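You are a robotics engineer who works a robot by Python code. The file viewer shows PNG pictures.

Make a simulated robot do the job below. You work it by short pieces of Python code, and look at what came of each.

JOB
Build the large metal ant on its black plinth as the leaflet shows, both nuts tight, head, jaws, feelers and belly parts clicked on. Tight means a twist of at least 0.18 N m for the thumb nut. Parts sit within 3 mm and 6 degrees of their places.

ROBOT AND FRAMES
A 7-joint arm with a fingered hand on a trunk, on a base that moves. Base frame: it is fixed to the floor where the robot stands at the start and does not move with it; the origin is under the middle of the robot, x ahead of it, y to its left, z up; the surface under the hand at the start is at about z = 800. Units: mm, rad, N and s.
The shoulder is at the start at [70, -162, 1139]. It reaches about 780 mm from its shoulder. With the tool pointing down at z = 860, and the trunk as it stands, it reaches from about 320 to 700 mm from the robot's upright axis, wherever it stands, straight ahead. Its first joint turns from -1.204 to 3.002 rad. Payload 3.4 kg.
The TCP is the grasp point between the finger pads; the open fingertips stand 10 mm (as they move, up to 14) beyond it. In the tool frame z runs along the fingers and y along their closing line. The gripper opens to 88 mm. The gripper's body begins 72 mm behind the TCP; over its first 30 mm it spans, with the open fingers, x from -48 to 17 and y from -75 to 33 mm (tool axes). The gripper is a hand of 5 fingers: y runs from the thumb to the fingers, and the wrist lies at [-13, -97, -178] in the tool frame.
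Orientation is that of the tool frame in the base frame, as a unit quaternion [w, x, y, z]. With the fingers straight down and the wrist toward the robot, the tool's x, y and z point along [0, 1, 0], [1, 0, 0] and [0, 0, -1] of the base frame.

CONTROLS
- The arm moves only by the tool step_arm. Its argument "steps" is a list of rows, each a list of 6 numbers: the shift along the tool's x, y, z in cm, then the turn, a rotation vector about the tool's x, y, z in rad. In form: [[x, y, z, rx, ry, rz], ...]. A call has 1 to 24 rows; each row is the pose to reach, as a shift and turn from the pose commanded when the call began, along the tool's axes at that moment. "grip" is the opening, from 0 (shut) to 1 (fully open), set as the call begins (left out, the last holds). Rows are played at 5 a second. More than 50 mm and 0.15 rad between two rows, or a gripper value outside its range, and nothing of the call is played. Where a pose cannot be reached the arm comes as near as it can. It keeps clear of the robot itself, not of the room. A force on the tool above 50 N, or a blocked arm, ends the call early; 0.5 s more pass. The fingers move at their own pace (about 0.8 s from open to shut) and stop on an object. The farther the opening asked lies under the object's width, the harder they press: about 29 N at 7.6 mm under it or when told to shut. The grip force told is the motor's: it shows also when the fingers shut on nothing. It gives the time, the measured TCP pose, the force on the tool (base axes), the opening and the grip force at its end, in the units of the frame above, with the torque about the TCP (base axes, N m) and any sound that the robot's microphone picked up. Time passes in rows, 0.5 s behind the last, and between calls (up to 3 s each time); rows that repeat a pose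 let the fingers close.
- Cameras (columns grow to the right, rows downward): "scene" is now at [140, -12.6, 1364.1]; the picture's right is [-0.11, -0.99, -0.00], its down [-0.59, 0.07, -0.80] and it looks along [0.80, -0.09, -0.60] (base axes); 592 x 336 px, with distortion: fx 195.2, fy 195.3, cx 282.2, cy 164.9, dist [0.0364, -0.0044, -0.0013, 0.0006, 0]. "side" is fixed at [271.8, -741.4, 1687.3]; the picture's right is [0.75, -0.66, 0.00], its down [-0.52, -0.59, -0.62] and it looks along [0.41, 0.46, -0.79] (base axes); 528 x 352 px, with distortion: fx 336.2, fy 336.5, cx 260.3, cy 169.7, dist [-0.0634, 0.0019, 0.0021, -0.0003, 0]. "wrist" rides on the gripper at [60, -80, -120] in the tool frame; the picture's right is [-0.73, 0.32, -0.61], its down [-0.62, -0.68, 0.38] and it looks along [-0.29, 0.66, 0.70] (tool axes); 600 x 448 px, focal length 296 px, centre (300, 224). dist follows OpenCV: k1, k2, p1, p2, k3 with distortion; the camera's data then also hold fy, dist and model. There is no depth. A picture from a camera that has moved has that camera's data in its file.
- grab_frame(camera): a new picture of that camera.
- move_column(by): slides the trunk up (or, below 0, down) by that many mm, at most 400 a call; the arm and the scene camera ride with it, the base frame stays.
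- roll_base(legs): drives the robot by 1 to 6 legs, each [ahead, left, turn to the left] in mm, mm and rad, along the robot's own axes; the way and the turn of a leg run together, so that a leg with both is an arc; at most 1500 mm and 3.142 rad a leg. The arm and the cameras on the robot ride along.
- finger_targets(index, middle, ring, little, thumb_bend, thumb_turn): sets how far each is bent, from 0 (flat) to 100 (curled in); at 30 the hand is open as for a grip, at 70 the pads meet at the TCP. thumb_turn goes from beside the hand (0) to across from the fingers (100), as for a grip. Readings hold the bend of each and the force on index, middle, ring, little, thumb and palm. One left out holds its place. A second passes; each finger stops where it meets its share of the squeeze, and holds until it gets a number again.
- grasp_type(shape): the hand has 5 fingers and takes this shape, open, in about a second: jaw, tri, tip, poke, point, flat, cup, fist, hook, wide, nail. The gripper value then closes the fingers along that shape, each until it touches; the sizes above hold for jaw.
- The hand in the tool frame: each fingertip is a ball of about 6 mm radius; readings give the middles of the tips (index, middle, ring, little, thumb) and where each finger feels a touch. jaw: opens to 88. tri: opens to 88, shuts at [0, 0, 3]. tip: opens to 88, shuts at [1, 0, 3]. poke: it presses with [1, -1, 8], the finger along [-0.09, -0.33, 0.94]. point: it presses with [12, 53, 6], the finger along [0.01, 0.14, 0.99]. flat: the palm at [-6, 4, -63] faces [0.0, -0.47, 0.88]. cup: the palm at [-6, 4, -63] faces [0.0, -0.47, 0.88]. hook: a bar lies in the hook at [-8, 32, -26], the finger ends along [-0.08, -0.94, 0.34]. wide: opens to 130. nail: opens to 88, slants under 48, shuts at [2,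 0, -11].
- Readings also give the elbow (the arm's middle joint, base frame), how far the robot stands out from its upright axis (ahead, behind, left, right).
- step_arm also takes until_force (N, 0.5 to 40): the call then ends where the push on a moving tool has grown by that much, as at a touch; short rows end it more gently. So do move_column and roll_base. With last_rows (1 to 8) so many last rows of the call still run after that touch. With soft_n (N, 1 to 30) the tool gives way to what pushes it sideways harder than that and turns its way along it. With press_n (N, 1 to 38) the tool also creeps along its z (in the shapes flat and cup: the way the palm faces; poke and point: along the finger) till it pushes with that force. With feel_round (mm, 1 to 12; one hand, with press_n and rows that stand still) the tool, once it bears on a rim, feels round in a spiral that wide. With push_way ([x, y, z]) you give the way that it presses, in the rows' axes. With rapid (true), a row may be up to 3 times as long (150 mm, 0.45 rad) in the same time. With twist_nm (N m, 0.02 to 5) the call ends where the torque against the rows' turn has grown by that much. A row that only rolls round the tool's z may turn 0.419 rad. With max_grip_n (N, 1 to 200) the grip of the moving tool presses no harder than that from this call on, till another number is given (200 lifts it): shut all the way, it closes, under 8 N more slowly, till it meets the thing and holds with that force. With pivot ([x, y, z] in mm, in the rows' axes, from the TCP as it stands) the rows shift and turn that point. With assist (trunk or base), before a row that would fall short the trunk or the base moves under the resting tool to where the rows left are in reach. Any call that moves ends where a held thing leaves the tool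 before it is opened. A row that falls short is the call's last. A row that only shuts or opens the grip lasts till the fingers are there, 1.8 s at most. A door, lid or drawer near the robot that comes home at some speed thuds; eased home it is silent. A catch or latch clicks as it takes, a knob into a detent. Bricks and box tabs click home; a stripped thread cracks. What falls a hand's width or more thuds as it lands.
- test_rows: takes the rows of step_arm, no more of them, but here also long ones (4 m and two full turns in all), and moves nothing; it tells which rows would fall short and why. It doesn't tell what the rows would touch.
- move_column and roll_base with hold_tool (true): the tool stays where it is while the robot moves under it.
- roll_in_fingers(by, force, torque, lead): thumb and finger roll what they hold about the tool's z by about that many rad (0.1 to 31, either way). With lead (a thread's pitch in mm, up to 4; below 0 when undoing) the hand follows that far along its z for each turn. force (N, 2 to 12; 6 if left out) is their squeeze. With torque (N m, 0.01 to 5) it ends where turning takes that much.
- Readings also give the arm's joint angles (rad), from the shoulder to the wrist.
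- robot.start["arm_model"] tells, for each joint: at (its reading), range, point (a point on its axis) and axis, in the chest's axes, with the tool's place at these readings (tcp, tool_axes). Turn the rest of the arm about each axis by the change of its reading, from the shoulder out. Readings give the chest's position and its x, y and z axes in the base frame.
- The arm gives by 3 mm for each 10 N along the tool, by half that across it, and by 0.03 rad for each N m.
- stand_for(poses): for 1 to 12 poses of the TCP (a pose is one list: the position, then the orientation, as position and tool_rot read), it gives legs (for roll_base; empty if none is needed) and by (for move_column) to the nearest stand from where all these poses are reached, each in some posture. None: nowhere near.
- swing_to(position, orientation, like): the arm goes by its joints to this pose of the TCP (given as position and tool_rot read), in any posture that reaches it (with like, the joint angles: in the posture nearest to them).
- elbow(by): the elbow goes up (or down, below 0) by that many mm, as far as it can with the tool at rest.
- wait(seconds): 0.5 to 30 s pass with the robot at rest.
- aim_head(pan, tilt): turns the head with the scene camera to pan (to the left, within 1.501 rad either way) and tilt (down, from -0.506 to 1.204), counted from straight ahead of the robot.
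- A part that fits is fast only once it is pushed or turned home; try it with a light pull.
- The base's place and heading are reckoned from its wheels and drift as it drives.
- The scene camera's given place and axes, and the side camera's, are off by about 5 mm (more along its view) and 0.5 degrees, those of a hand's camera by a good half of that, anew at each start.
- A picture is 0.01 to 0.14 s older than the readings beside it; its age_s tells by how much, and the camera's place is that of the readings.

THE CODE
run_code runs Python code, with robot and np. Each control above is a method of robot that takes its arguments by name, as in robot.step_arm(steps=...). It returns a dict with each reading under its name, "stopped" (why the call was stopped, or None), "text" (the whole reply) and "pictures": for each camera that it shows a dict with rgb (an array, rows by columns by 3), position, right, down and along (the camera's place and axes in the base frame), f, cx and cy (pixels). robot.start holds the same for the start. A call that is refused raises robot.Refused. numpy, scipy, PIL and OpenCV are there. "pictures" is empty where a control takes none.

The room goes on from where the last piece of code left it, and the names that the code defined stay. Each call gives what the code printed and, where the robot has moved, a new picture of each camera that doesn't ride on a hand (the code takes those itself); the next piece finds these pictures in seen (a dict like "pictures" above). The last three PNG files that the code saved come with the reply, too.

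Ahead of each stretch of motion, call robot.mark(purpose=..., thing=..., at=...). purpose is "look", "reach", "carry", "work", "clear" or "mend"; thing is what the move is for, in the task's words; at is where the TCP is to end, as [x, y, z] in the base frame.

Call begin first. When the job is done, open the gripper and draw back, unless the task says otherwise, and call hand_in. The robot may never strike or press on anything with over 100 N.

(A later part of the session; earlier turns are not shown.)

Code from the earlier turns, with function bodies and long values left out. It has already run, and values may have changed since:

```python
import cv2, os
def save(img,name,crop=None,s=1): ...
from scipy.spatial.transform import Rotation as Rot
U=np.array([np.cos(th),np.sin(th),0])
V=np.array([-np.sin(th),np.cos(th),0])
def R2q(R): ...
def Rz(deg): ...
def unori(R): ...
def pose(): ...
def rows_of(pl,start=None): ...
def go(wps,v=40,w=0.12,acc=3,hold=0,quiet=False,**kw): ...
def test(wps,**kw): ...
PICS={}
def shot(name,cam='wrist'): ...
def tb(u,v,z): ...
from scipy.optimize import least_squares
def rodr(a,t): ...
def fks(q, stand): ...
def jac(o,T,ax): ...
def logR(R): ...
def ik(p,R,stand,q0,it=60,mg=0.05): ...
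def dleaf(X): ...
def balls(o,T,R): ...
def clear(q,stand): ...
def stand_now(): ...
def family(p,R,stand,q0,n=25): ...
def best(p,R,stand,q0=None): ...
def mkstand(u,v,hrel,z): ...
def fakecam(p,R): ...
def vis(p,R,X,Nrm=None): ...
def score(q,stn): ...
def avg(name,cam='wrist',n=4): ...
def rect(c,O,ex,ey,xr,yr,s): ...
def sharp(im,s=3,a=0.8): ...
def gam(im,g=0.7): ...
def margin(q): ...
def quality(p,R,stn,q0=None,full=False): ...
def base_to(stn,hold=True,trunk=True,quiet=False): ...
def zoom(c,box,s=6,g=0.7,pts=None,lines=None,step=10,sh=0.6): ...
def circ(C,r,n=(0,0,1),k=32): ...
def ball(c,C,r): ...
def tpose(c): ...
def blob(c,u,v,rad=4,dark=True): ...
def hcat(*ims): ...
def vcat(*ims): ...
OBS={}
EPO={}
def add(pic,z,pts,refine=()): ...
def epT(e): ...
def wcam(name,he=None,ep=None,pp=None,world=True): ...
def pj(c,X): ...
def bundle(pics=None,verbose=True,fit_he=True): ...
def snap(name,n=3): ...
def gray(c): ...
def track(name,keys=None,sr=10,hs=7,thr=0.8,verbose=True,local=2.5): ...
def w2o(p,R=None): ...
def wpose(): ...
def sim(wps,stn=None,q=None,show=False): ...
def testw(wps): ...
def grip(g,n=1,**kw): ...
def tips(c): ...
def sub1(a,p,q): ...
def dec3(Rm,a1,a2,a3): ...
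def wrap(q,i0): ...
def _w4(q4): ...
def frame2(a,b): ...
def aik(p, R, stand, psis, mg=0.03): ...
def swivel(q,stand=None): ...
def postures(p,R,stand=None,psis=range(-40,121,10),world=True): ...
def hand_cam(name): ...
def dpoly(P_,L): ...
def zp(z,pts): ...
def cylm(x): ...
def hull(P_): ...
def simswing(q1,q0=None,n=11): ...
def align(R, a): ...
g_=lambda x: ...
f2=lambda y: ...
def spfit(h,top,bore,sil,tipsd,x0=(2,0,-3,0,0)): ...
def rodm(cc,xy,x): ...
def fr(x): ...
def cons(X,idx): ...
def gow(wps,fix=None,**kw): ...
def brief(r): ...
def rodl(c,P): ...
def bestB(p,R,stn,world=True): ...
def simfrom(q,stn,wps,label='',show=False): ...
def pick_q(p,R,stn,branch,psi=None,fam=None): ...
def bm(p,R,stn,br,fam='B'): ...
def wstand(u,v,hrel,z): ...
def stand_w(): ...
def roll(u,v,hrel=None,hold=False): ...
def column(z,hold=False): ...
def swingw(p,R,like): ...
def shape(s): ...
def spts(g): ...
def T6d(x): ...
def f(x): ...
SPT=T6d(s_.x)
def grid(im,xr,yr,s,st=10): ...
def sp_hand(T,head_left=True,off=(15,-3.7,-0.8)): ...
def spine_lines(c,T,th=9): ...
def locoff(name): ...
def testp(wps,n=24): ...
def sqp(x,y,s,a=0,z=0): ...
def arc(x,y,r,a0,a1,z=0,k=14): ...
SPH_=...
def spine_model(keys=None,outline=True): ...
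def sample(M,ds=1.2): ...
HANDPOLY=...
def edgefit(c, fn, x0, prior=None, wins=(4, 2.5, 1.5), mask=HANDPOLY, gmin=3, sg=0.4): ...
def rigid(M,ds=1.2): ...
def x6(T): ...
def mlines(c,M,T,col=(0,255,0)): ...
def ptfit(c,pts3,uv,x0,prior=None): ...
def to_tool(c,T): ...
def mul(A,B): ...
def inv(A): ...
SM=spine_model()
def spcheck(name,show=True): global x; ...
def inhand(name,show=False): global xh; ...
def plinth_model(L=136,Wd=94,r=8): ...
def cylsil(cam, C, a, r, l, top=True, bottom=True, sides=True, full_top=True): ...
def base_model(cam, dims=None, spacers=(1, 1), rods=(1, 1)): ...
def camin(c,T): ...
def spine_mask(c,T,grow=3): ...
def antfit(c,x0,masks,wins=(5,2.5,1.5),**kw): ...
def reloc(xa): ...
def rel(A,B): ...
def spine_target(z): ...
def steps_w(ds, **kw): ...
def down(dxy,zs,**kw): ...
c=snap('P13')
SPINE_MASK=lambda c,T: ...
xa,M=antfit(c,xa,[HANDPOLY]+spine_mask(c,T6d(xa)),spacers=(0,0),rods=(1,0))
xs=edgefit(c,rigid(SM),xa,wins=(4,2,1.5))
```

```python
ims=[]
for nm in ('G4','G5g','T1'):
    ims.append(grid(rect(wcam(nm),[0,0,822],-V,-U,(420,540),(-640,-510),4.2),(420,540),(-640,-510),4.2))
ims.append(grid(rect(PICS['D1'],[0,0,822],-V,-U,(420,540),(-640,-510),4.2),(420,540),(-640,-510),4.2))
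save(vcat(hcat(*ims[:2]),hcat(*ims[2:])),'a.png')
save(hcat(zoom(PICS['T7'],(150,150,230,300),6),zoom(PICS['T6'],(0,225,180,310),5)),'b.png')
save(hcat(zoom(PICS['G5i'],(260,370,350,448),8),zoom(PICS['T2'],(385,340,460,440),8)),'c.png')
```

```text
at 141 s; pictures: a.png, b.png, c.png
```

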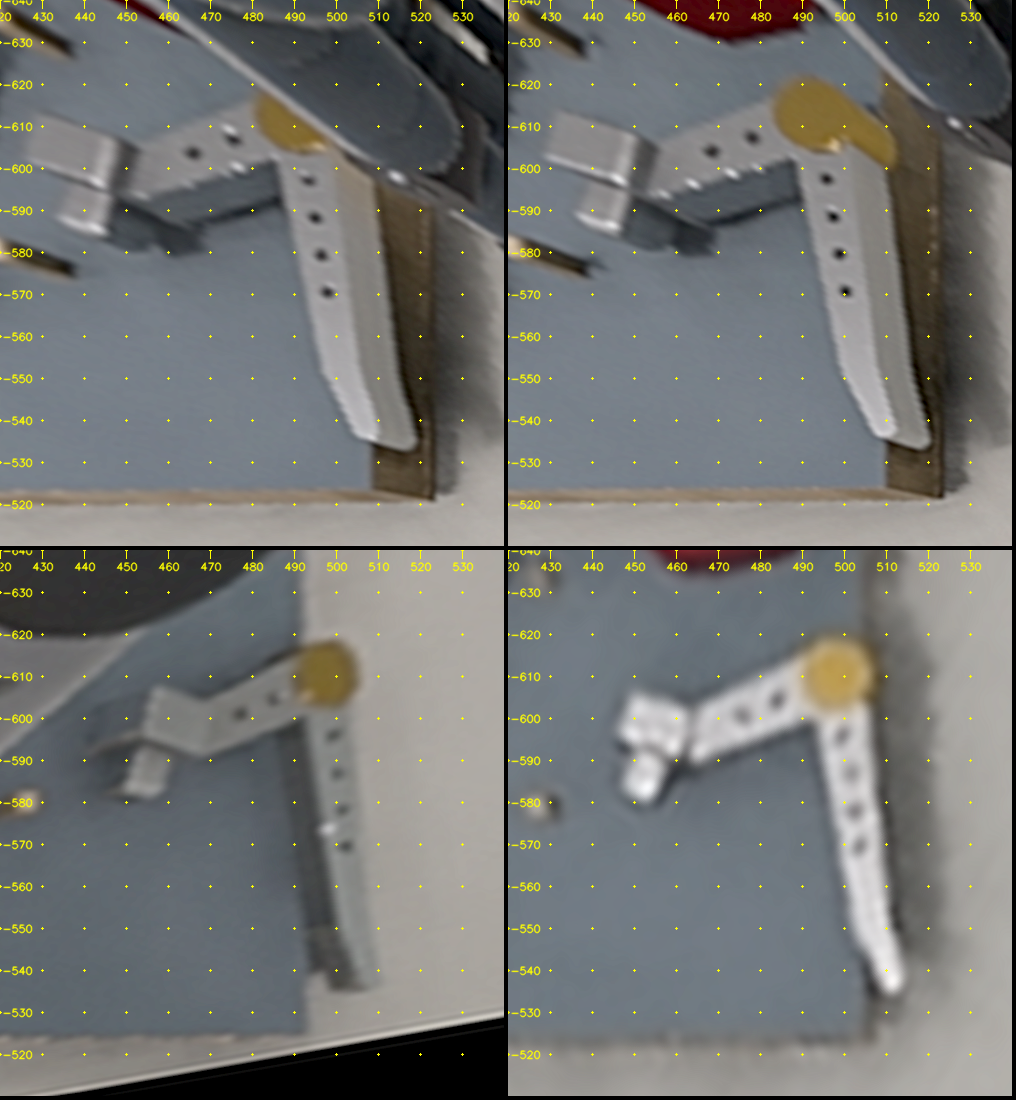

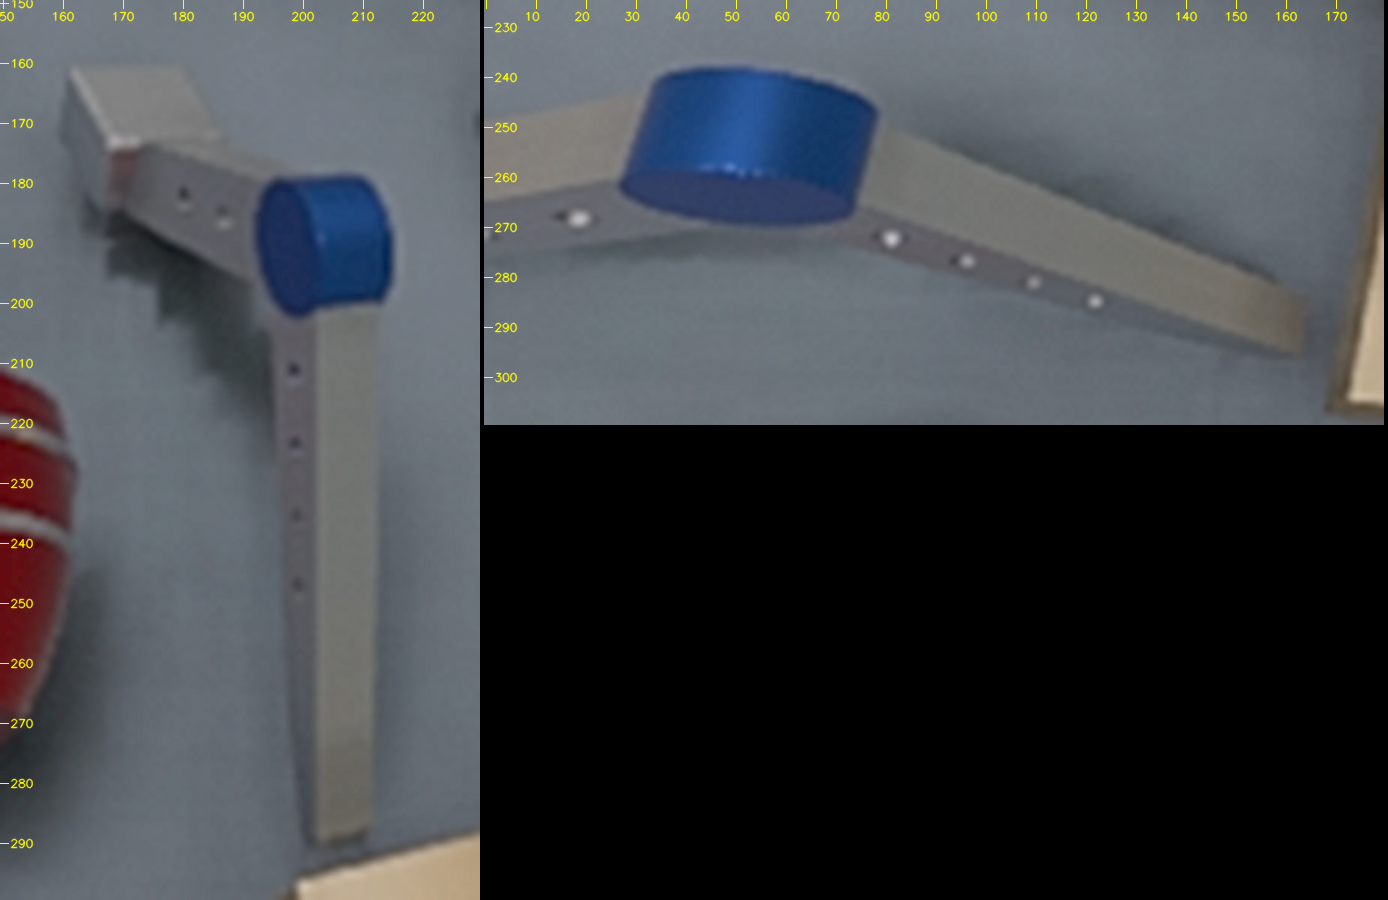

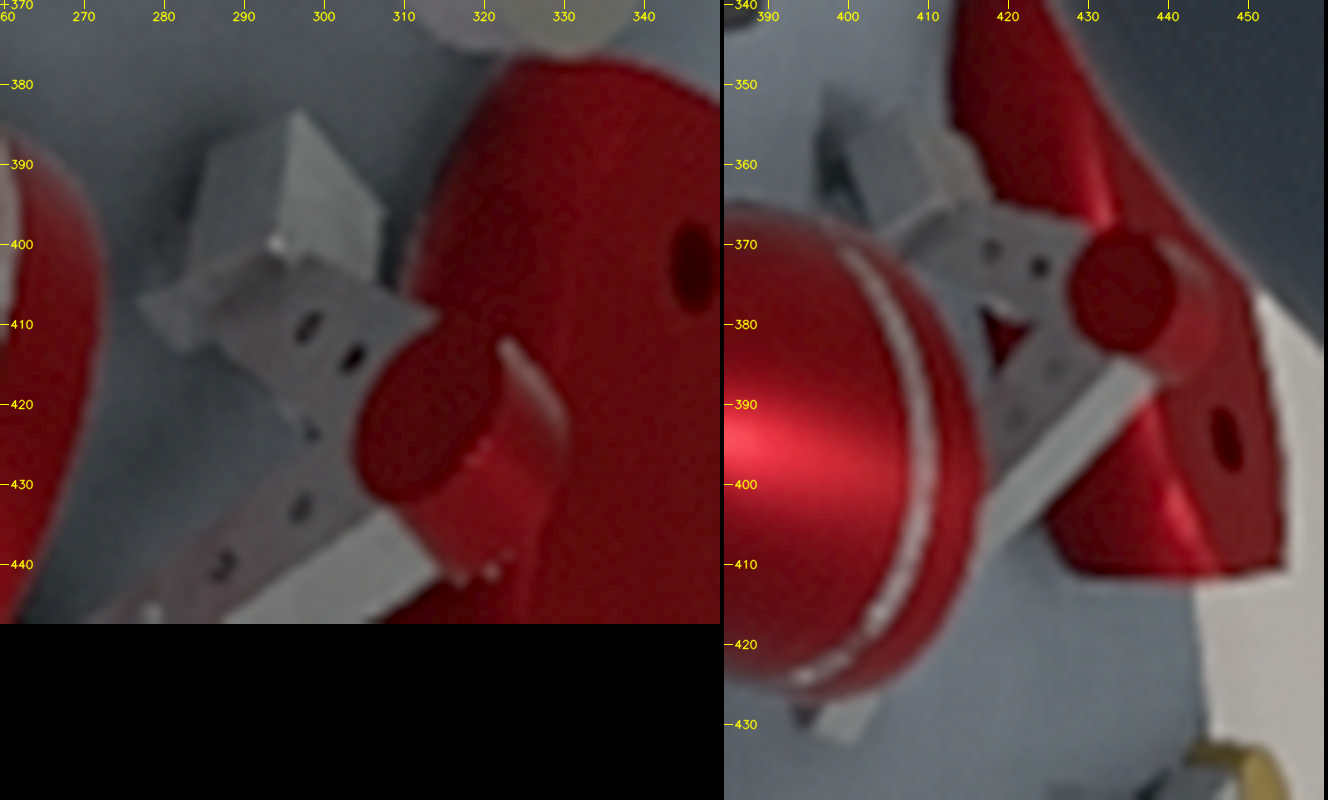

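```python
lib=r'''
import io,contextlib
def prism(poly,y0,y1,smooth=False):
    # polygon in (x,z), extruded along y
    poly=np.array(poly,float);n=len(poly)
    return dict(V=np.r_[np.c_[poly[:,0],np.full(n,y0),poly[:,1]],np.c_[poly[:,0],np.full(n,y1),poly[:,1]]],n=n,smooth=smooth)
def zprism(poly,z0,z1,smooth=False,top=None):
    poly=np.array(poly,float);n=len(poly);top=poly if top is None else np.array(top,float)
    return dict(V=np.r_[np.c_[poly,np.full(n,z0)],np.c_[top,np.full(n,z1)]],n=n,smooth=smooth)
def bar(a,b,wa,wb):
    a=np.array(a,float);b=np.array(b,float);d=(b-a)/np.linalg.norm(b-a);n=np.array([-d[1],d[0]]);return [a-n*wa/2,b-n*wb/2,b+n*wb/2,a+n*wa/2]
def ngon(c,r,k=24): t=np.arange(k)*2*np.pi/k;return np.c_[c[0]+r*np.cos(t),c[1]+r*np.sin(t)]
from scipy.spatial import ConvexHull
def visible(P_,cam,planes,eps=0.12):
    ok=np.ones(len(P_),bool);d=cam-P_
    for E in planes:
        a=P_@E[:,:3].T+E[:,3]+eps;b=d@E[:,:3].T
        with np.errstate(divide='ignore',invalid='ignore'): t=-a/b
        t0=np.where(b<0,t,-np.inf).max(1);t1=np.where(b>0,t,np.inf).min(1);ok&=~((np.maximum(t0,0)<np.minimum(t1,1)))
    return ok
def solid_samples(pieces,cam,ds=1.0):
    planes=[ConvexHull(p['V']).equations for p in pieces];I=[];J=[];Tt=[];o=0
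    for p in pieces:
        n=p['n'];Vv=p['V'];ed=[(i,(i+1)%n) for i in range(n)]+[(n+i,n+(i+1)%n) for i in range(n)]
        if p.get('nocaps'): ed=[]
        if p['smooth']:
            fn_=np.cross(np.roll(Vv[:n],-1,0)-Vv[:n],Vv[n:]-Vv[:n]);s=np.sign(((cam-Vv[:n])*fn_).sum(1));ed+=[(i,n+i) for i in range(n) if s[i]!=s[i-1]]
        else: ed+=[(i,n+i) for i in range(n)]
        for i,j in ed:
            l=np.linalg.norm(Vv[i]-Vv[j]);k=max(1,int(l/ds));ts=(np.arange(k)+.5)/k
            if k>4: ts=ts[(ts*l>.8)&((1-ts)*l>.8)]
            I+=[o+i]*len(ts);J+=[o+j]*len(ts);Tt+=list(ts)
        o+=len(Vv)
    I=np.array(I);J=np.array(J);Tt=np.array(Tt)[:,None];Vv=np.vstack([p['V'] for p in pieces]);P_=Vv[I]*(1-Tt)+Vv[J]*Tt
    ok=visible(P_,cam,planes);return I[ok],J[ok],Tt[ok]
def solid_pts(pieces,S_,T):
    I,J,Tt=S_;Vv=np.vstack([p['V'] for p in pieces])@T[1].T+T[0];d=Vv[J]-Vv[I];return Vv[I]*(1-Tt)+Vv[J]*Tt,d/(np.linalg.norm(d,axis=1)[:,None]+1e-9)
def solid_lines(c,pieces,T,col=(0,255,0),ds=0.8):
    P_,T_=solid_pts(pieces,solid_samples(pieces,camin(c,T),ds),T);a=pj(c,P_-T_*ds*.3);b=pj(c,P_+T_*ds*.3);return [(np.array([i,j]),col) for i,j in zip(a,b)]
def edge_targets(c,P_,T_,win,mask,gmin=3):
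    G=c.setdefault('_G',cv2.GaussianBlur(c['rgb'].astype(np.float32),(0,0),0.5))
    uv=pj(c,P_);tt=pj(c,P_+T_*.1)-uv;tt/=np.linalg.norm(tt,axis=1)[:,None]+1e-9;nn=np.c_[-tt[:,1],tt[:,0]]
    ok=(uv[:,0]>4)&(uv[:,0]<595)&(uv[:,1]>4)&(uv[:,1]<443)
    for mk in ([] if mask is None else mask if isinstance(mask,list) else [mask]): mk=np.array(mk,np.float32);ok&=np.array([cv2.pointPolygonTest(mk,(float(a),float(b)),False)<0 for a,b in uv])
    s=np.arange(-win-.5,win+.51,.25);Q=(uv[:,None]+nn[:,None]*s[None,:,None]).astype(np.float32)
    pr=cv2.remap(G,Q[...,0],Q[...,1],cv2.INTER_CUBIC,borderMode=cv2.BORDER_REPLICATE)
    g=np.linalg.norm(pr[:,4:]-pr[:,:-4],axis=-1)/1.73;s=s[2:-2];pk=np.zeros_like(g,bool);pk[:,1:-1]=(g[:,1:-1]>=g[:,:-2])&(g[:,1:-1]>g[:,2:])
    i=(np.sqrt(g)*pk*np.exp(-(s/win)**2)).argmax(1);k=np.arange(len(g));ok&=(g[k,i]>gmin)&pk[k,i];i=np.clip(i,1,len(s)-2);den=g[k,i-1]-2*g[k,i]+g[k,i+1]
    off=s[i]+.25*np.clip(.5*(g[k,i-1]-g[k,i+1])/np.where(np.abs(den)<1e-6,-1e-6,den),-1,1);return ok,uv+nn*off[:,None],nn
def solidfit(views,build,x0,prior=None,wins=(4,2.5,1.5),ds=1.0,gmin=3,verbose=True):
    # views: list of (cam,mask); build(x) -> list of (pieces,T), one for each view
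    x=np.array(x0,float)
    for win in wins:
        B=build(x);S_=[solid_samples(p,camin(c,T),ds) for (c,m),(p,T) in zip(views,B)]
        E=[edge_targets(c,*solid_pts(p,s,T),win,m,gmin) for (c,m),(p,T),s in zip(views,B,S_)]
        def f(y):
            return np.concatenate([(((pj(c,solid_pts(p,s,T)[0])-e[1])*e[2]).sum(1))[e[0]]/.5 for (c,m),(p,T),s,e in zip(views,build(y),S_,E)]+[np.ravel([] if prior is None else prior(y))*1.0])
        n=sum(e[0].sum() for e in E)
        def g(y):
            r_=f(y);r_[:n]=np.sign(r_[:n])*np.sqrt(np.log1p(r_[:n]**2/1.5)*1.5)*.5;return r_
        sol=least_squares(g,x,x_scale='jac',max_nfev=15);x=sol.x
    sd=np.sqrt(np.diag(np.linalg.pinv(sol.jac.T@sol.jac)))
    if verbose: print('solidfit n',[int(e[0].sum()) for e in E],'median %.2f'%(np.median(np.abs(f(x)[:n]))*.5),'\n  x',x,'\n  sd',sd)
    return x
LEGK=['bx','by','hb','pw','lp','t','rk','tk','x0','z0','wf0','wf1','wt0','wt1','wt2']
LEGS0=dict(bx=8,by=8,hb=10,pw=3.9,lp=12,t=4.5,rk=8.5,tk=5,x0=6,z0=5,wf0=14,wf1=13,wt0=13,wt1=8.5,wt2=5)
LEGT=dict(red=[30.4,29,52,-24,59,-37],yellow=[37.4,29,63,-24,72,-37],blue=[46.6,29,82,-24,92,-37])
def leg(ty,s=None):
    s=LEGS if s is None else s;xk,zk,xa,za,xf,zf=LEGT[ty] if isinstance(ty,str) else ty
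    K=(xk,zk);A=np.array([xa,za]);F=np.array([xf,zf])
    return [prism([(-s['bx'],0),(s['bx'],0),(s['bx'],s['hb']),(-s['bx'],s['hb'])],-s['by'],s['by']),prism([(-s['pw'],-s['lp']),(s['pw'],-s['lp']),(s['pw'],0.3),(-s['pw'],0.3)],-s['pw'],s['pw']),
        prism(bar((s['x0'],s['z0']),K,s['wf0'],s['wf1']),-s['t'],s['t']),prism(bar(K,A+(A-K)/60,s['wt0'],s['wt1']),-s['t'],s['t']),prism(bar(A-(F-A)/15,F,s['wt1'],s['wt2']),-s['t']+.02,s['t']-.02),prism(ngon(K,s['rk']),-s['tk'],s['tk'],True)]
LEGS=dict(LEGS0)
def rv(x): return np.array(x[:3],float),Rot.from_rotvec(np.radians(x[3:6])).as_matrix()
'''
open('lib22.py','w').write(lib); exec(lib)
# lying yellow leg: start from the side camera's outline
ex=-V*0.956-U*0.292;ez=-V*0.292+U*0.956;YB=(tb(593.5,-453.8,821.5),np.c_[ex,np.cross(ez,ex),ez])
names=['G4','G5g','G4d','T1'];cs=[wcam(n) for n in names]
boxes=[(255,110,370,190),(230,85,350,185),(275,100,385,185),(310,355,360,445)]
save(vcat(hcat(*[zoom(c_,b,6,lines=solid_lines(c_,leg('yellow'),YB)) for c_,b in zip(cs[:2],boxes[:2])]),hcat(*[zoom(c_,b,6,lines=solid_lines(c_,leg('yellow'),YB)) for c_,b in zip(cs[2:],boxes[2:])])),'a.png')
```

```text
at 141 s; pictures: a.png
```

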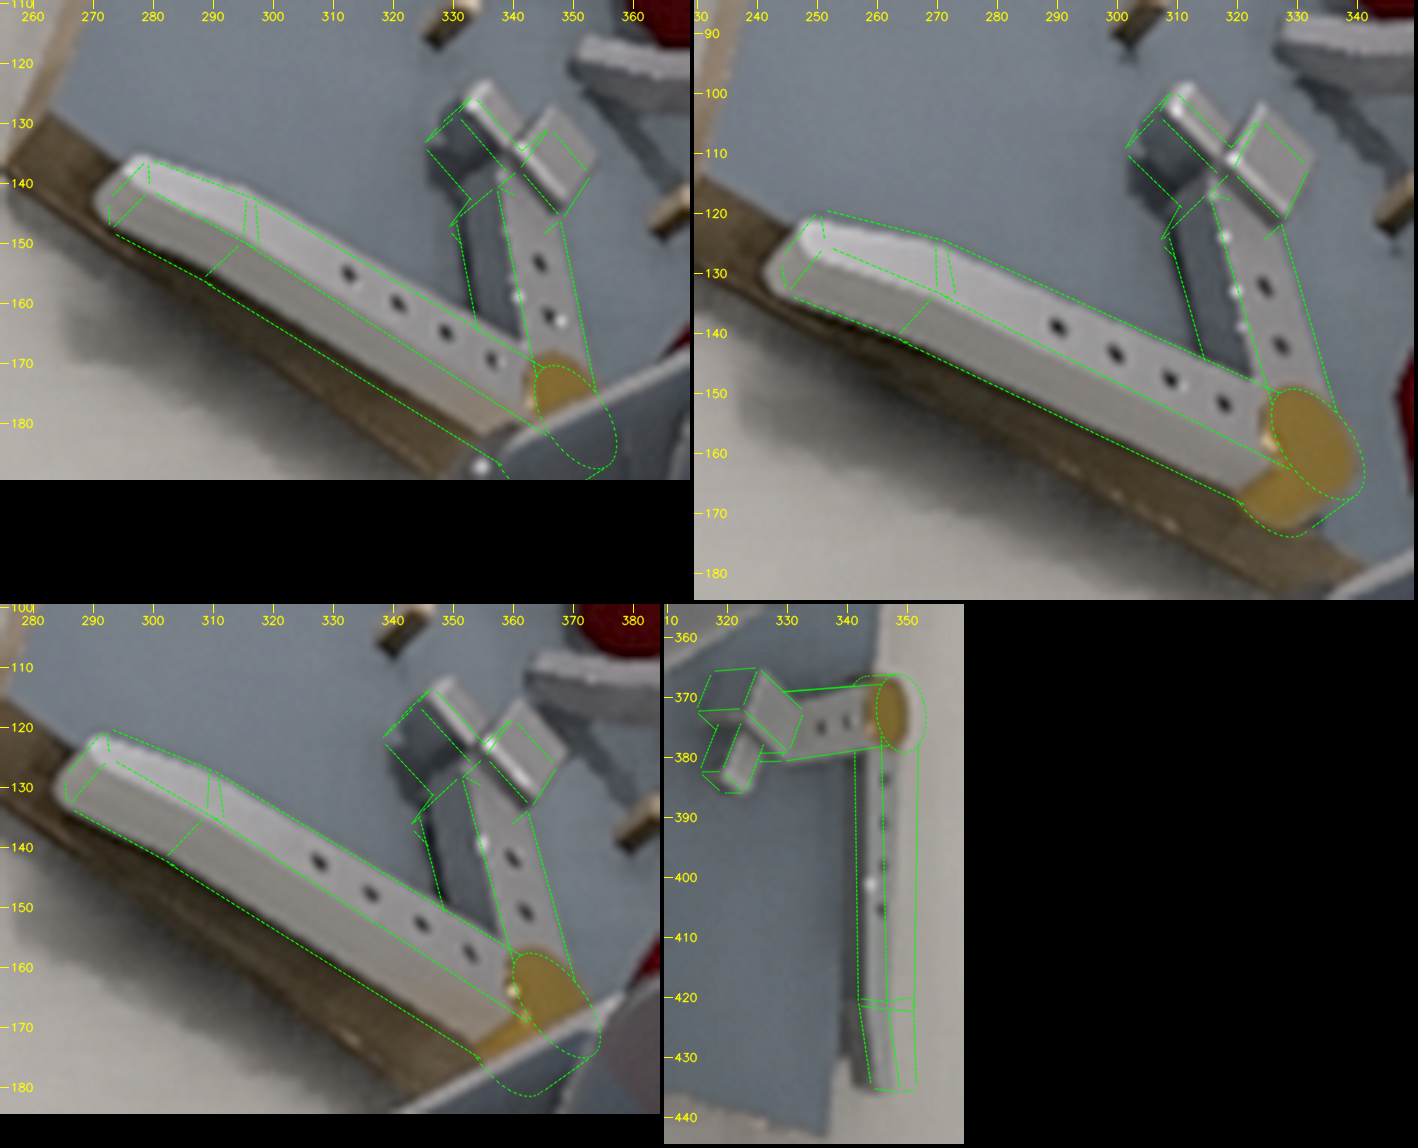

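```python
import os,glob
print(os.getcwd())
fs=sorted(glob.glob('/workdir/runs/start0/lib*.py'),key=lambda s:int(''.join(ch for ch in os.path.basename(s) if ch.isdigit())))
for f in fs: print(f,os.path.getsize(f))
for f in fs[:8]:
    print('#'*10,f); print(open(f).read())
```

```text
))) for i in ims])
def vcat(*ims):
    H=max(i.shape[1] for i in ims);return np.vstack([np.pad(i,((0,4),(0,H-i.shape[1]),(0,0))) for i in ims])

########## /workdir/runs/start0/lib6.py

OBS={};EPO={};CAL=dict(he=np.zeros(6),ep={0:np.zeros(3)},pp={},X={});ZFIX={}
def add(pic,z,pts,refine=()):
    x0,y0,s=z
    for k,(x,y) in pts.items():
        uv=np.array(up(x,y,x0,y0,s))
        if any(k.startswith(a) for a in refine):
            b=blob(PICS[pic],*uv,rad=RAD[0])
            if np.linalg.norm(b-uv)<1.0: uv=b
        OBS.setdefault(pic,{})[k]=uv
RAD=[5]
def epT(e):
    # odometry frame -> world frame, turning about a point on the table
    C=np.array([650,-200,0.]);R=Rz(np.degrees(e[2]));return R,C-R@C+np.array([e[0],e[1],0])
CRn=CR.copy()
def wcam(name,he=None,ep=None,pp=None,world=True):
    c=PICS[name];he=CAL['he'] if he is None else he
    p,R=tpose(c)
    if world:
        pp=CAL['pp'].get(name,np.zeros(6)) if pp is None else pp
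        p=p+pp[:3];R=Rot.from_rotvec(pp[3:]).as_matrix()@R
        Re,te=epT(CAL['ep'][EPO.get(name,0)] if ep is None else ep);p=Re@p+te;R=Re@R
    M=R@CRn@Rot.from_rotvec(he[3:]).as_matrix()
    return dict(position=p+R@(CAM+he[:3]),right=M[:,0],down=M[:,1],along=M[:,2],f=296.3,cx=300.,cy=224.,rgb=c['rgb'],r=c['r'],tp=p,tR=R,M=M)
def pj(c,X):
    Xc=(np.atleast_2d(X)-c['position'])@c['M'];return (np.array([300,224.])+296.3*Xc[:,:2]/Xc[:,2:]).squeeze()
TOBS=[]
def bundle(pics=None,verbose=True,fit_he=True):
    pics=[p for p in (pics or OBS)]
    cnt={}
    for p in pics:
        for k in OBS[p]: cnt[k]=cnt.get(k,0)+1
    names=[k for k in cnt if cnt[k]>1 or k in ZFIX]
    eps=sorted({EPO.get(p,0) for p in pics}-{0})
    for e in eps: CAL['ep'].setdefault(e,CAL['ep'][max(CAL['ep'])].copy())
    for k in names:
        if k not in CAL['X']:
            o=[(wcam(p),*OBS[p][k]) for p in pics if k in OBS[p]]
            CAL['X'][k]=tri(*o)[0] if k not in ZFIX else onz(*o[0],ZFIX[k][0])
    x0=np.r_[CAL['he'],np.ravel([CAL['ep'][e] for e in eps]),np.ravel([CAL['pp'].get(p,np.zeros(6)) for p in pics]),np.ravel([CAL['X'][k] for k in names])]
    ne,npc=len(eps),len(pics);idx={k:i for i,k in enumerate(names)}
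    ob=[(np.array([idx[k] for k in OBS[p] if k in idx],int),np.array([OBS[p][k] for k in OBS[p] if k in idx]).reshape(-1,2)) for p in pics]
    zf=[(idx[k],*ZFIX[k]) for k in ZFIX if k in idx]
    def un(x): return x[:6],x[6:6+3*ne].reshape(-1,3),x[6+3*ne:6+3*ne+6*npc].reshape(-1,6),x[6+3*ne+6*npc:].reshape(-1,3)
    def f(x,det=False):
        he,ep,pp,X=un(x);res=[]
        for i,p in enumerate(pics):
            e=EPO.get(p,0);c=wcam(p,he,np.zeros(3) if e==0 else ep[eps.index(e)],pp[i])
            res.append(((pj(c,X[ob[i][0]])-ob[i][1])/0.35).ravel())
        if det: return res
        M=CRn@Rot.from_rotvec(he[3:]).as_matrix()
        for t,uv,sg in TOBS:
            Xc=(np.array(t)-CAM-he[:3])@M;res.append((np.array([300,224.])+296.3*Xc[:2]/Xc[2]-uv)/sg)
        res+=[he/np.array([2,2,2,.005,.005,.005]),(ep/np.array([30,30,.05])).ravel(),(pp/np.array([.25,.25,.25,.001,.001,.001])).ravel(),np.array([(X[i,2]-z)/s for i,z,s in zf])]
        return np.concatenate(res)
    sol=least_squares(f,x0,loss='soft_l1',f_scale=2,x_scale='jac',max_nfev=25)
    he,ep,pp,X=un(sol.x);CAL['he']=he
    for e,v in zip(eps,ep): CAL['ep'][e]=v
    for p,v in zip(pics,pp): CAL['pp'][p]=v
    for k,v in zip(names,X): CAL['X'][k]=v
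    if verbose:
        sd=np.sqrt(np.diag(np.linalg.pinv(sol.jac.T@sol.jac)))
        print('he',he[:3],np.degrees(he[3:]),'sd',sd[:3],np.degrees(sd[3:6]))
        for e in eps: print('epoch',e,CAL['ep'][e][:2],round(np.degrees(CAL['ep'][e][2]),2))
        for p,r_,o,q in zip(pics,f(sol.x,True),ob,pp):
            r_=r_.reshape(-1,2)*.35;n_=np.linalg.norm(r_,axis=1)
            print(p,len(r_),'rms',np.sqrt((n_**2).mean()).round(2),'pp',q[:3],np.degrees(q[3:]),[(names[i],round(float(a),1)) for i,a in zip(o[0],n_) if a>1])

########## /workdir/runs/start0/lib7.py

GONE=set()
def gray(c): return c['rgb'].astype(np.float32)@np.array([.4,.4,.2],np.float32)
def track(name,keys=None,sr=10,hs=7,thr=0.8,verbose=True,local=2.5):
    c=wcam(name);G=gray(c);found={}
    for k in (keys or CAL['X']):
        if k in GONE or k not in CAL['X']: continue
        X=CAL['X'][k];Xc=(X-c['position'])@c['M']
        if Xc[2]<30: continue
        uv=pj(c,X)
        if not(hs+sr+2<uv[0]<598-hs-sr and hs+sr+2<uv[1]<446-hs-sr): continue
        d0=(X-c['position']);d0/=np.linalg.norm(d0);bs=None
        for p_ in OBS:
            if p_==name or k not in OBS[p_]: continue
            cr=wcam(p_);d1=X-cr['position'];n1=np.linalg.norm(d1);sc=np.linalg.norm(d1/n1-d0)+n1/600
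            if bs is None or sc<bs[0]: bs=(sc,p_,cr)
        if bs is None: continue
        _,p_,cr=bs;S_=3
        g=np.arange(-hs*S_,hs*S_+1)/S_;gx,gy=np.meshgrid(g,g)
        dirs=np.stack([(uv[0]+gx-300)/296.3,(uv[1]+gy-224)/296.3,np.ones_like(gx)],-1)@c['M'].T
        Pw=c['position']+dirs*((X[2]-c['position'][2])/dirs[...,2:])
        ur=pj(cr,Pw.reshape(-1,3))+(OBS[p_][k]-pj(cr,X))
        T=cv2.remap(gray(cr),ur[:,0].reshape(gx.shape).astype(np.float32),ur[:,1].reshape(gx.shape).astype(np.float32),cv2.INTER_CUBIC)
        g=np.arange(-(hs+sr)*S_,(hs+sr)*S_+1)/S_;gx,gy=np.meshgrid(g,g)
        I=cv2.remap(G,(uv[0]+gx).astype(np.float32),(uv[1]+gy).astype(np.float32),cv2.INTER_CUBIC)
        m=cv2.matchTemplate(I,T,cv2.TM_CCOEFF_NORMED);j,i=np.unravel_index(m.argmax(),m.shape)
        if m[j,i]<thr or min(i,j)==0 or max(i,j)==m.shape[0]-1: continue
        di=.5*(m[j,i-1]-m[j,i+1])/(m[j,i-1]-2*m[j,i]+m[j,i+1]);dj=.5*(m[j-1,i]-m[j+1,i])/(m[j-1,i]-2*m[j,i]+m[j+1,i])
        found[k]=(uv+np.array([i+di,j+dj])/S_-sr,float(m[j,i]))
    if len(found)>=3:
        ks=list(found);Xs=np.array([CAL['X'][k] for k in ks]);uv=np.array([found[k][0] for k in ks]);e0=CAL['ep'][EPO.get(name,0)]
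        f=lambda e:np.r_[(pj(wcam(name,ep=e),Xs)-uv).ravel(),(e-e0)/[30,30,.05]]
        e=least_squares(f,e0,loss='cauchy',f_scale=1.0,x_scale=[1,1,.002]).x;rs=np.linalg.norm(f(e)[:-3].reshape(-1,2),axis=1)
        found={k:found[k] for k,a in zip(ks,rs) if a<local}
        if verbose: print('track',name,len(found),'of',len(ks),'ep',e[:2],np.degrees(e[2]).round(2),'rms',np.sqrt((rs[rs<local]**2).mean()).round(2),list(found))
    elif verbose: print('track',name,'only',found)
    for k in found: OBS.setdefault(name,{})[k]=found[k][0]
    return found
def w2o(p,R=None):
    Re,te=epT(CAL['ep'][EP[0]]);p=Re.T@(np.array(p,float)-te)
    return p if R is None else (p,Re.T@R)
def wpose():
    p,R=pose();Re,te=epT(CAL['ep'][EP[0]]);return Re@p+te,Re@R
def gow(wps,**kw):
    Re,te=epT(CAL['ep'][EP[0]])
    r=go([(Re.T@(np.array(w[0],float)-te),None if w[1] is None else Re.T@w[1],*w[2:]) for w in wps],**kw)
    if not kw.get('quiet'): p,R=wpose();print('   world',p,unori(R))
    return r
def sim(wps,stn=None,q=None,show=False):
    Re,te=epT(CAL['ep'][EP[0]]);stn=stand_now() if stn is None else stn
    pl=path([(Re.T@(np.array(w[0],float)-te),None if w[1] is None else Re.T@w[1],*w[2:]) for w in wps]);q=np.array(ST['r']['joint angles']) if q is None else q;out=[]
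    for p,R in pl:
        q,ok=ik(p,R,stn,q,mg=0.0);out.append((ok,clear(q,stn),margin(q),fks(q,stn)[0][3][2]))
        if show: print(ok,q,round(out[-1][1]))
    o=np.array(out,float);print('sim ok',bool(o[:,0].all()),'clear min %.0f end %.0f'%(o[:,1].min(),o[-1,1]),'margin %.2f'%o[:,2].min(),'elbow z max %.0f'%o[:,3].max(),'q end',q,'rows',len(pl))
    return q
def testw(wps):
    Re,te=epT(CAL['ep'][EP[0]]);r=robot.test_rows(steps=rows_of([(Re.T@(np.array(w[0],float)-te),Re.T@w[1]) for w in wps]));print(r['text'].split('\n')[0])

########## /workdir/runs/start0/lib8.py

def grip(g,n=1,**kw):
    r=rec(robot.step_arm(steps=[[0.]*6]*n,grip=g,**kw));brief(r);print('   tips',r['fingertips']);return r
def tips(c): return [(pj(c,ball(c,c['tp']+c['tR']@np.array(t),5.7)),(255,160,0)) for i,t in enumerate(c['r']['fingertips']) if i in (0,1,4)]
at 141 s; pictures: none, as the robot has not moved
```

```python
import inspect
c=PICS['L1'];print(c['rgb'].shape)
save(zoom(c,(0,0,600,448),2,step=50),'a.png')
save(zoom(PICS['T1'],(0,0,600,448),2,step=50),'b.png')
save(zoom(PICS['T7'],(0,0,600,448),2,step=50),'c.png')
```

```text
(448, 600, 3)
at 141 s; pictures: a.png, b.png, c.png
```

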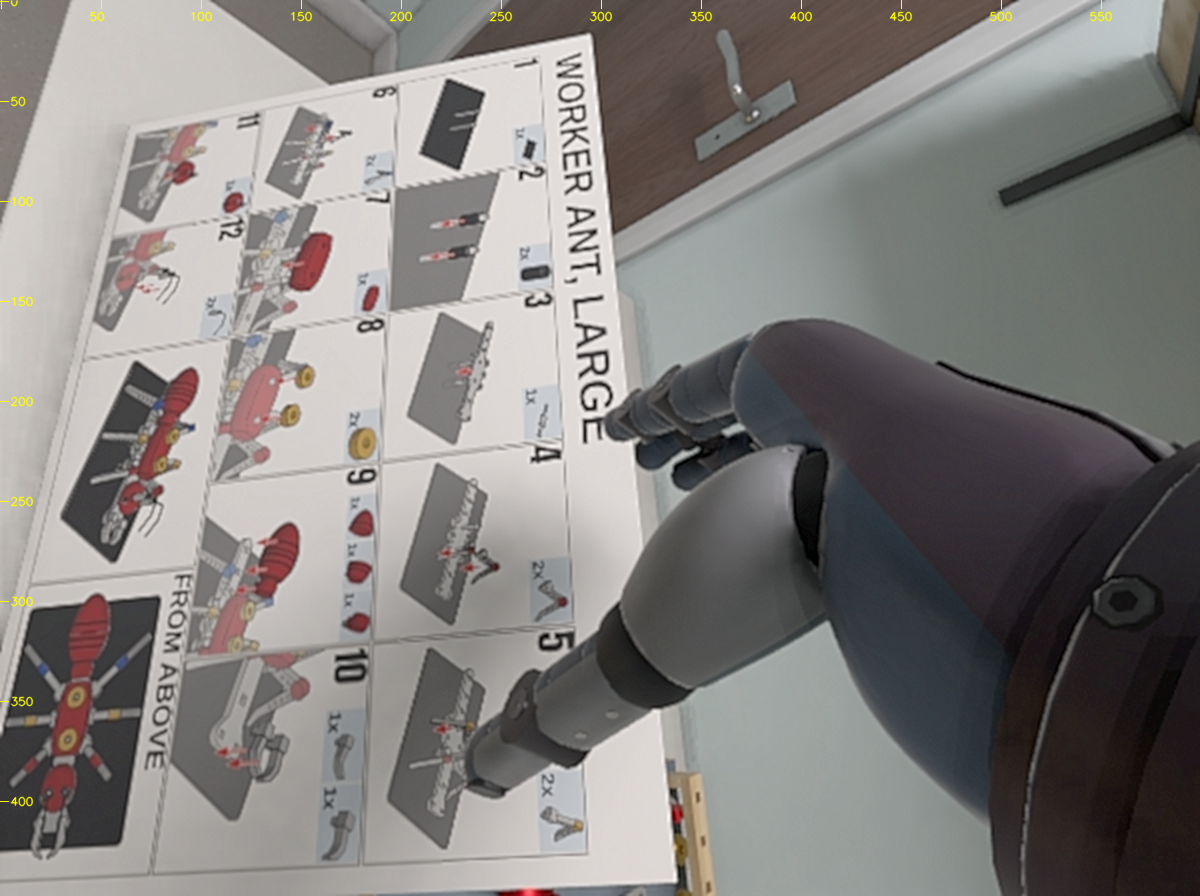

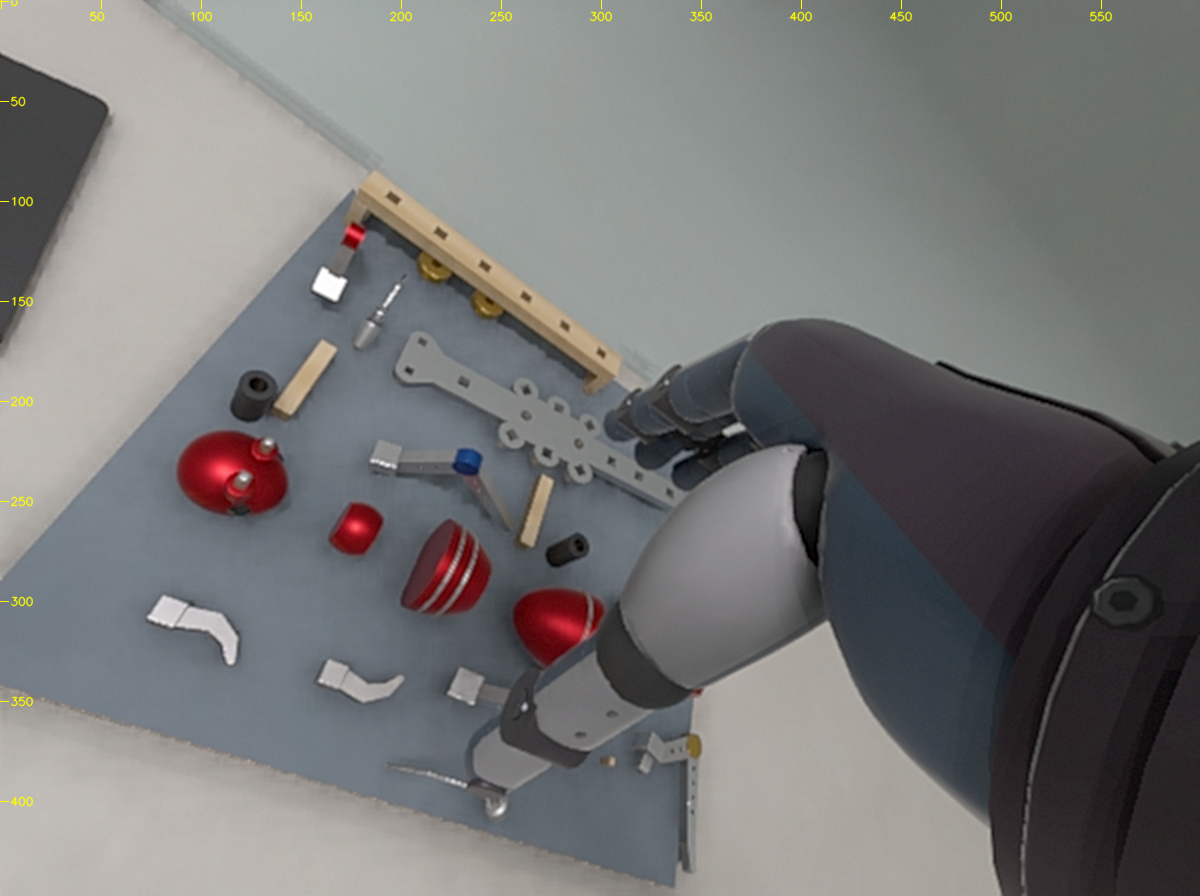

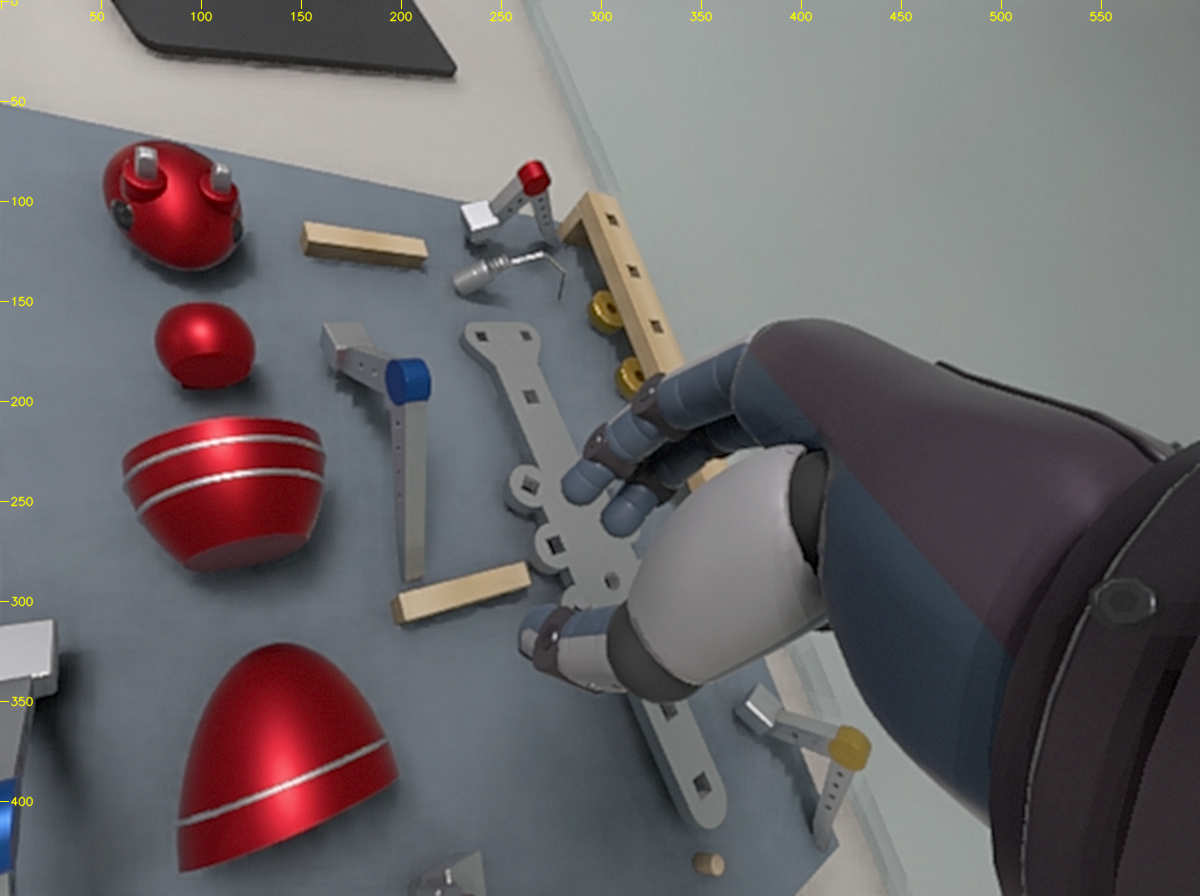

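```python
print(YB, LEGS, LEGT)
def crop_at(c,X,half=50,s=6,lines=None,**kw):
    uv=pj(c,X);return zoom(c,(uv[0]-half,uv[1]-half,uv[0]+half,uv[1]+half),s,lines=lines,step=20,**kw)
def seen_in(X,names=None,m=20):
    out=[]
    for n in (names or PICS):
        if n not in EPO and n not in OBS: continue
        c=wcam(n);Xc=(np.array(X)-c['position'])@c['M']
        if Xc[2]<30: continue
        uv=pj(c,X)
        if m<uv[0]<600-m and m<uv[1]<448-m and cv2.pointPolygonTest(HANDPOLY,(float(uv[0]),float(uv[1])),False)<0: out.append((n,round(float(np.linalg.norm(Xc))),uv.round().astype(int).tolist()))
    return out
for k,X in dict(redA=tb(800,-129,840),redB=tb(660,-405,840),blueA=tb(690,-240,840),blueB=tb(585,-330,840),yelA=tb(845,-440,840),yelB=tb(600,-480,820)).items(): print(k,seen_in(X))
```

```text
(array([ 498.93, -556.1 ,  821.5 ]), array([[-0.46,  0.  ,  0.89],
       [-0.89,  0.  , -0.46],
       [-0.  , -1.  ,  0.  ]])) {'bx': 8, 'by': 8, 'hb': 10, 'pw': 3.9, 'lp': 12, 't': 4.5, 'rk': 8.5, 'tk': 5, 'x0': 6, 'z0': 5, 'wf0': 14, 'wf1': 13, 'wt0': 13, 'wt1': 8.5, 'wt2': 5} {'red': [30.4, 29, 52, -24, 59, -37], 'yellow': [37.4, 29, 63, -24, 72, -37], 'blue': [46.6, 29, 82, -24, 92, -37]}
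redA [('W0', 537, [260, 184]), ('T1', 440, [175, 129]), ('T2', 304, [232, 166]), ('T3', 304, [235, 168]), ('T4', 304, [227, 162]), ('T7', 360, [261, 109]), ('T8', 208, [27, 43]), ('G4', 652, [443, 91]), ('G4b', 646, [466, 76]), ('G4c', 650, [459, 80]), ('G4d', 650, [453, 86]), ('G5', 629, [423, 45]), ('G5b', 628, [429, 37]), ('G5c', 627, [430, 39]), ('G5d', 626, [431, 38]), ('G5e', 628, [430, 39]), ('G5f', 632, [421, 48]), ('G5g', 632, [420, 48]), ('G5h', 642, [397, 70]), ('G5i', 302, [139, 59]), ('P10', 424, [411, 360]), ('P11', 427, [431, 368]), ('P12', 421, [441, 367]), ('P13', 420, [442, 367])]
redB [('T2', 402, [415, 380]), ('T3', 404, [417, 382]), ('T4', 399, [412, 375]), ('G2a', 185, [378, 354]), ('G2b', 185, [378, 353]), ('G4', 354, [398, 138]), ('G4b', 343, [427, 116]), ('G4c', 347, [423, 118]), ('G4d', 348, [413, 127]), ('G5', 328, [387, 101]), ('G5b', 325, [397, 89]), ('G5c', 324, [397, 92]), ('G5d', 324, [398, 91]), ('G5e', 327, [394, 95]), ('G5f', 333, [379, 106]), ('G5g', 333, [379, 107]), ('G5h', 354, [344, 136]), ('G5i', 271, [290, 424])]
blueA [('W0', 476, [269, 270]), ('T1', 380, [218, 237]), ('T6', 204, [34, 271]), ('T7', 248, [187, 200]), ('G4', 507, [408, 81]), ('G4b', 500, [432, 62]), ('G4c', 505, [426, 66]), ('G4d', 504, [418, 74]), ('G5', 482, [389, 35]), ('G5b', 481, [396, 25]), ('G5c', 479, [397, 27]), ('G5d', 478, [398, 26]), ('G5e', 481, [395, 29]), ('G5f', 486, [385, 40]), ('G5g', 486, [384, 40]), ('G5h', 500, [357, 68]), ('G5i', 220, [148, 246])]
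blueB [('G4', 391, [354, 58]), ('G4b', 384, [377, 33]), ('G4c', 388, [373, 38]), ('G4d', 389, [364, 48]), ('G5h', 387, [296, 57])]
yelA [('T6', 338, [319, 176]), ('G2a', 292, [377, 136]), ('G2b', 292, [377, 136]), ('T7', 334, [396, 381]), ('T8', 295, [409, 336])]
yelB [('W0', 555, [335, 422]), ('T1', 475, [336, 377]), ('G4', 276, [339, 162]), ('G4b', 262, [367, 139]), ('G4c', 265, [364, 140]), ('G4d', 268, [354, 150]), ('G5', 248, [328, 134]), ('G5b', 244, [338, 121]), ('G5c', 243, [338, 124]), ('G5d', 242, [338, 124]), ('G5e', 246, [334, 129]), ('G5f', 256, [319, 141]), ('G5g', 256, [319, 141]), ('G5h', 286, [285, 172])]
at 141 s; pictures: none, as the robot has not moved
```

```python
names=['G4','G5g','G4d','T1','G5h','G5b']
views=[(wcam(n),HANDPOLY) for n in names]
def mk(x):
    s=dict(zip(LEGK,x[6:6+len(LEGK)]));ty=x[6+len(LEGK):12+len(LEGK)]
    return leg(ty,s),mul(YB,rv(x))
def build(x):
    P_,T=mk(x);sh=x[12+len(LEGK):].reshape(-1,3);return [(P_,(T[0]+d_,T[1])) for d_ in sh]
x0=np.r_[np.zeros(6),[LEGS0[k] for k in LEGK],LEGT['yellow'],np.zeros(3*len(names))]
sg=np.r_[3,3,3,4,4,4,np.full(len(LEGK),2.),2,2,4,4,3,3,np.full(3*len(names),1.)]
xl=solidfit(views,build,x0,lambda x:(x-x0)/sg,wins=(3,2,1.5,1.2),gmin=2)
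print(dict(zip(LEGK,xl[6:].round(1))),xl[6+len(LEGK):12+len(LEGK)])
ims=[]
for (c,m),(P_,T) in list(zip(views,build(xl)))[:2]:
    X=T[0]+T[1]@[36,0,-2]
    ims.append(vcat(crop_at(c,X,62,5),crop_at(c,X,62,5,lines=solid_lines(c,P_,T))))
save(hcat(*ims),'a.png')
```

```text
solidfit n [402, 448, 404, 286, 465, 431] median 0.17 
  x [ -0.08  -1.6   -1.64  -0.55  -0.85   0.98   7.49   7.73  11.11   3.09   9.82   3.77   8.52   4.45   5.67   5.53  11.69  14.89  13.02   8.14   5.36
  37.13  28.77  62.69 -23.62  72.85 -36.83  -0.53   0.79  -0.06  -0.07  -0.51  -0.66  -0.08  -0.55  -0.23  -0.5   -0.22   0.42   0.04   1.6    0.74
   0.99  -1.01  -0.04] 
  sd [0.84 0.59 0.43 0.25 0.63 0.22 0.23 0.13 0.15 0.09 0.16 0.04 0.1  0.12 0.4  0.28 0.32 0.39 0.24 0.17 0.23 0.45 0.43 0.46 0.74 0.59 0.81 0.52 0.6
 0.54 0.51 0.55 0.52 0.52 0.63 0.52 0.59 0.91 0.85 0.51 0.56 0.61 0.52 0.57 0.5 ]
{'bx': np.float64(7.5), 'by': np.float64(7.7), 'hb': np.float64(11.1), 'pw': np.float64(3.1), 'lp': np.float64(9.8), 't': np.float64(3.8), 'rk': np.float64(8.5), 'tk': np.float64(4.4), 'x0': np.float64(5.7), 'z0': np.float64(5.5), 'wf0': np.float64(11.7), 'wf1': np.float64(14.9), 'wt0': np.float64(13.0), 'wt1': np.float64(8.1), 'wt2': np.float64(5.4)} [ 37.13  28.77  62.69 -23.62  72.85 -36.83]
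at 141 s; pictures: a.png
```

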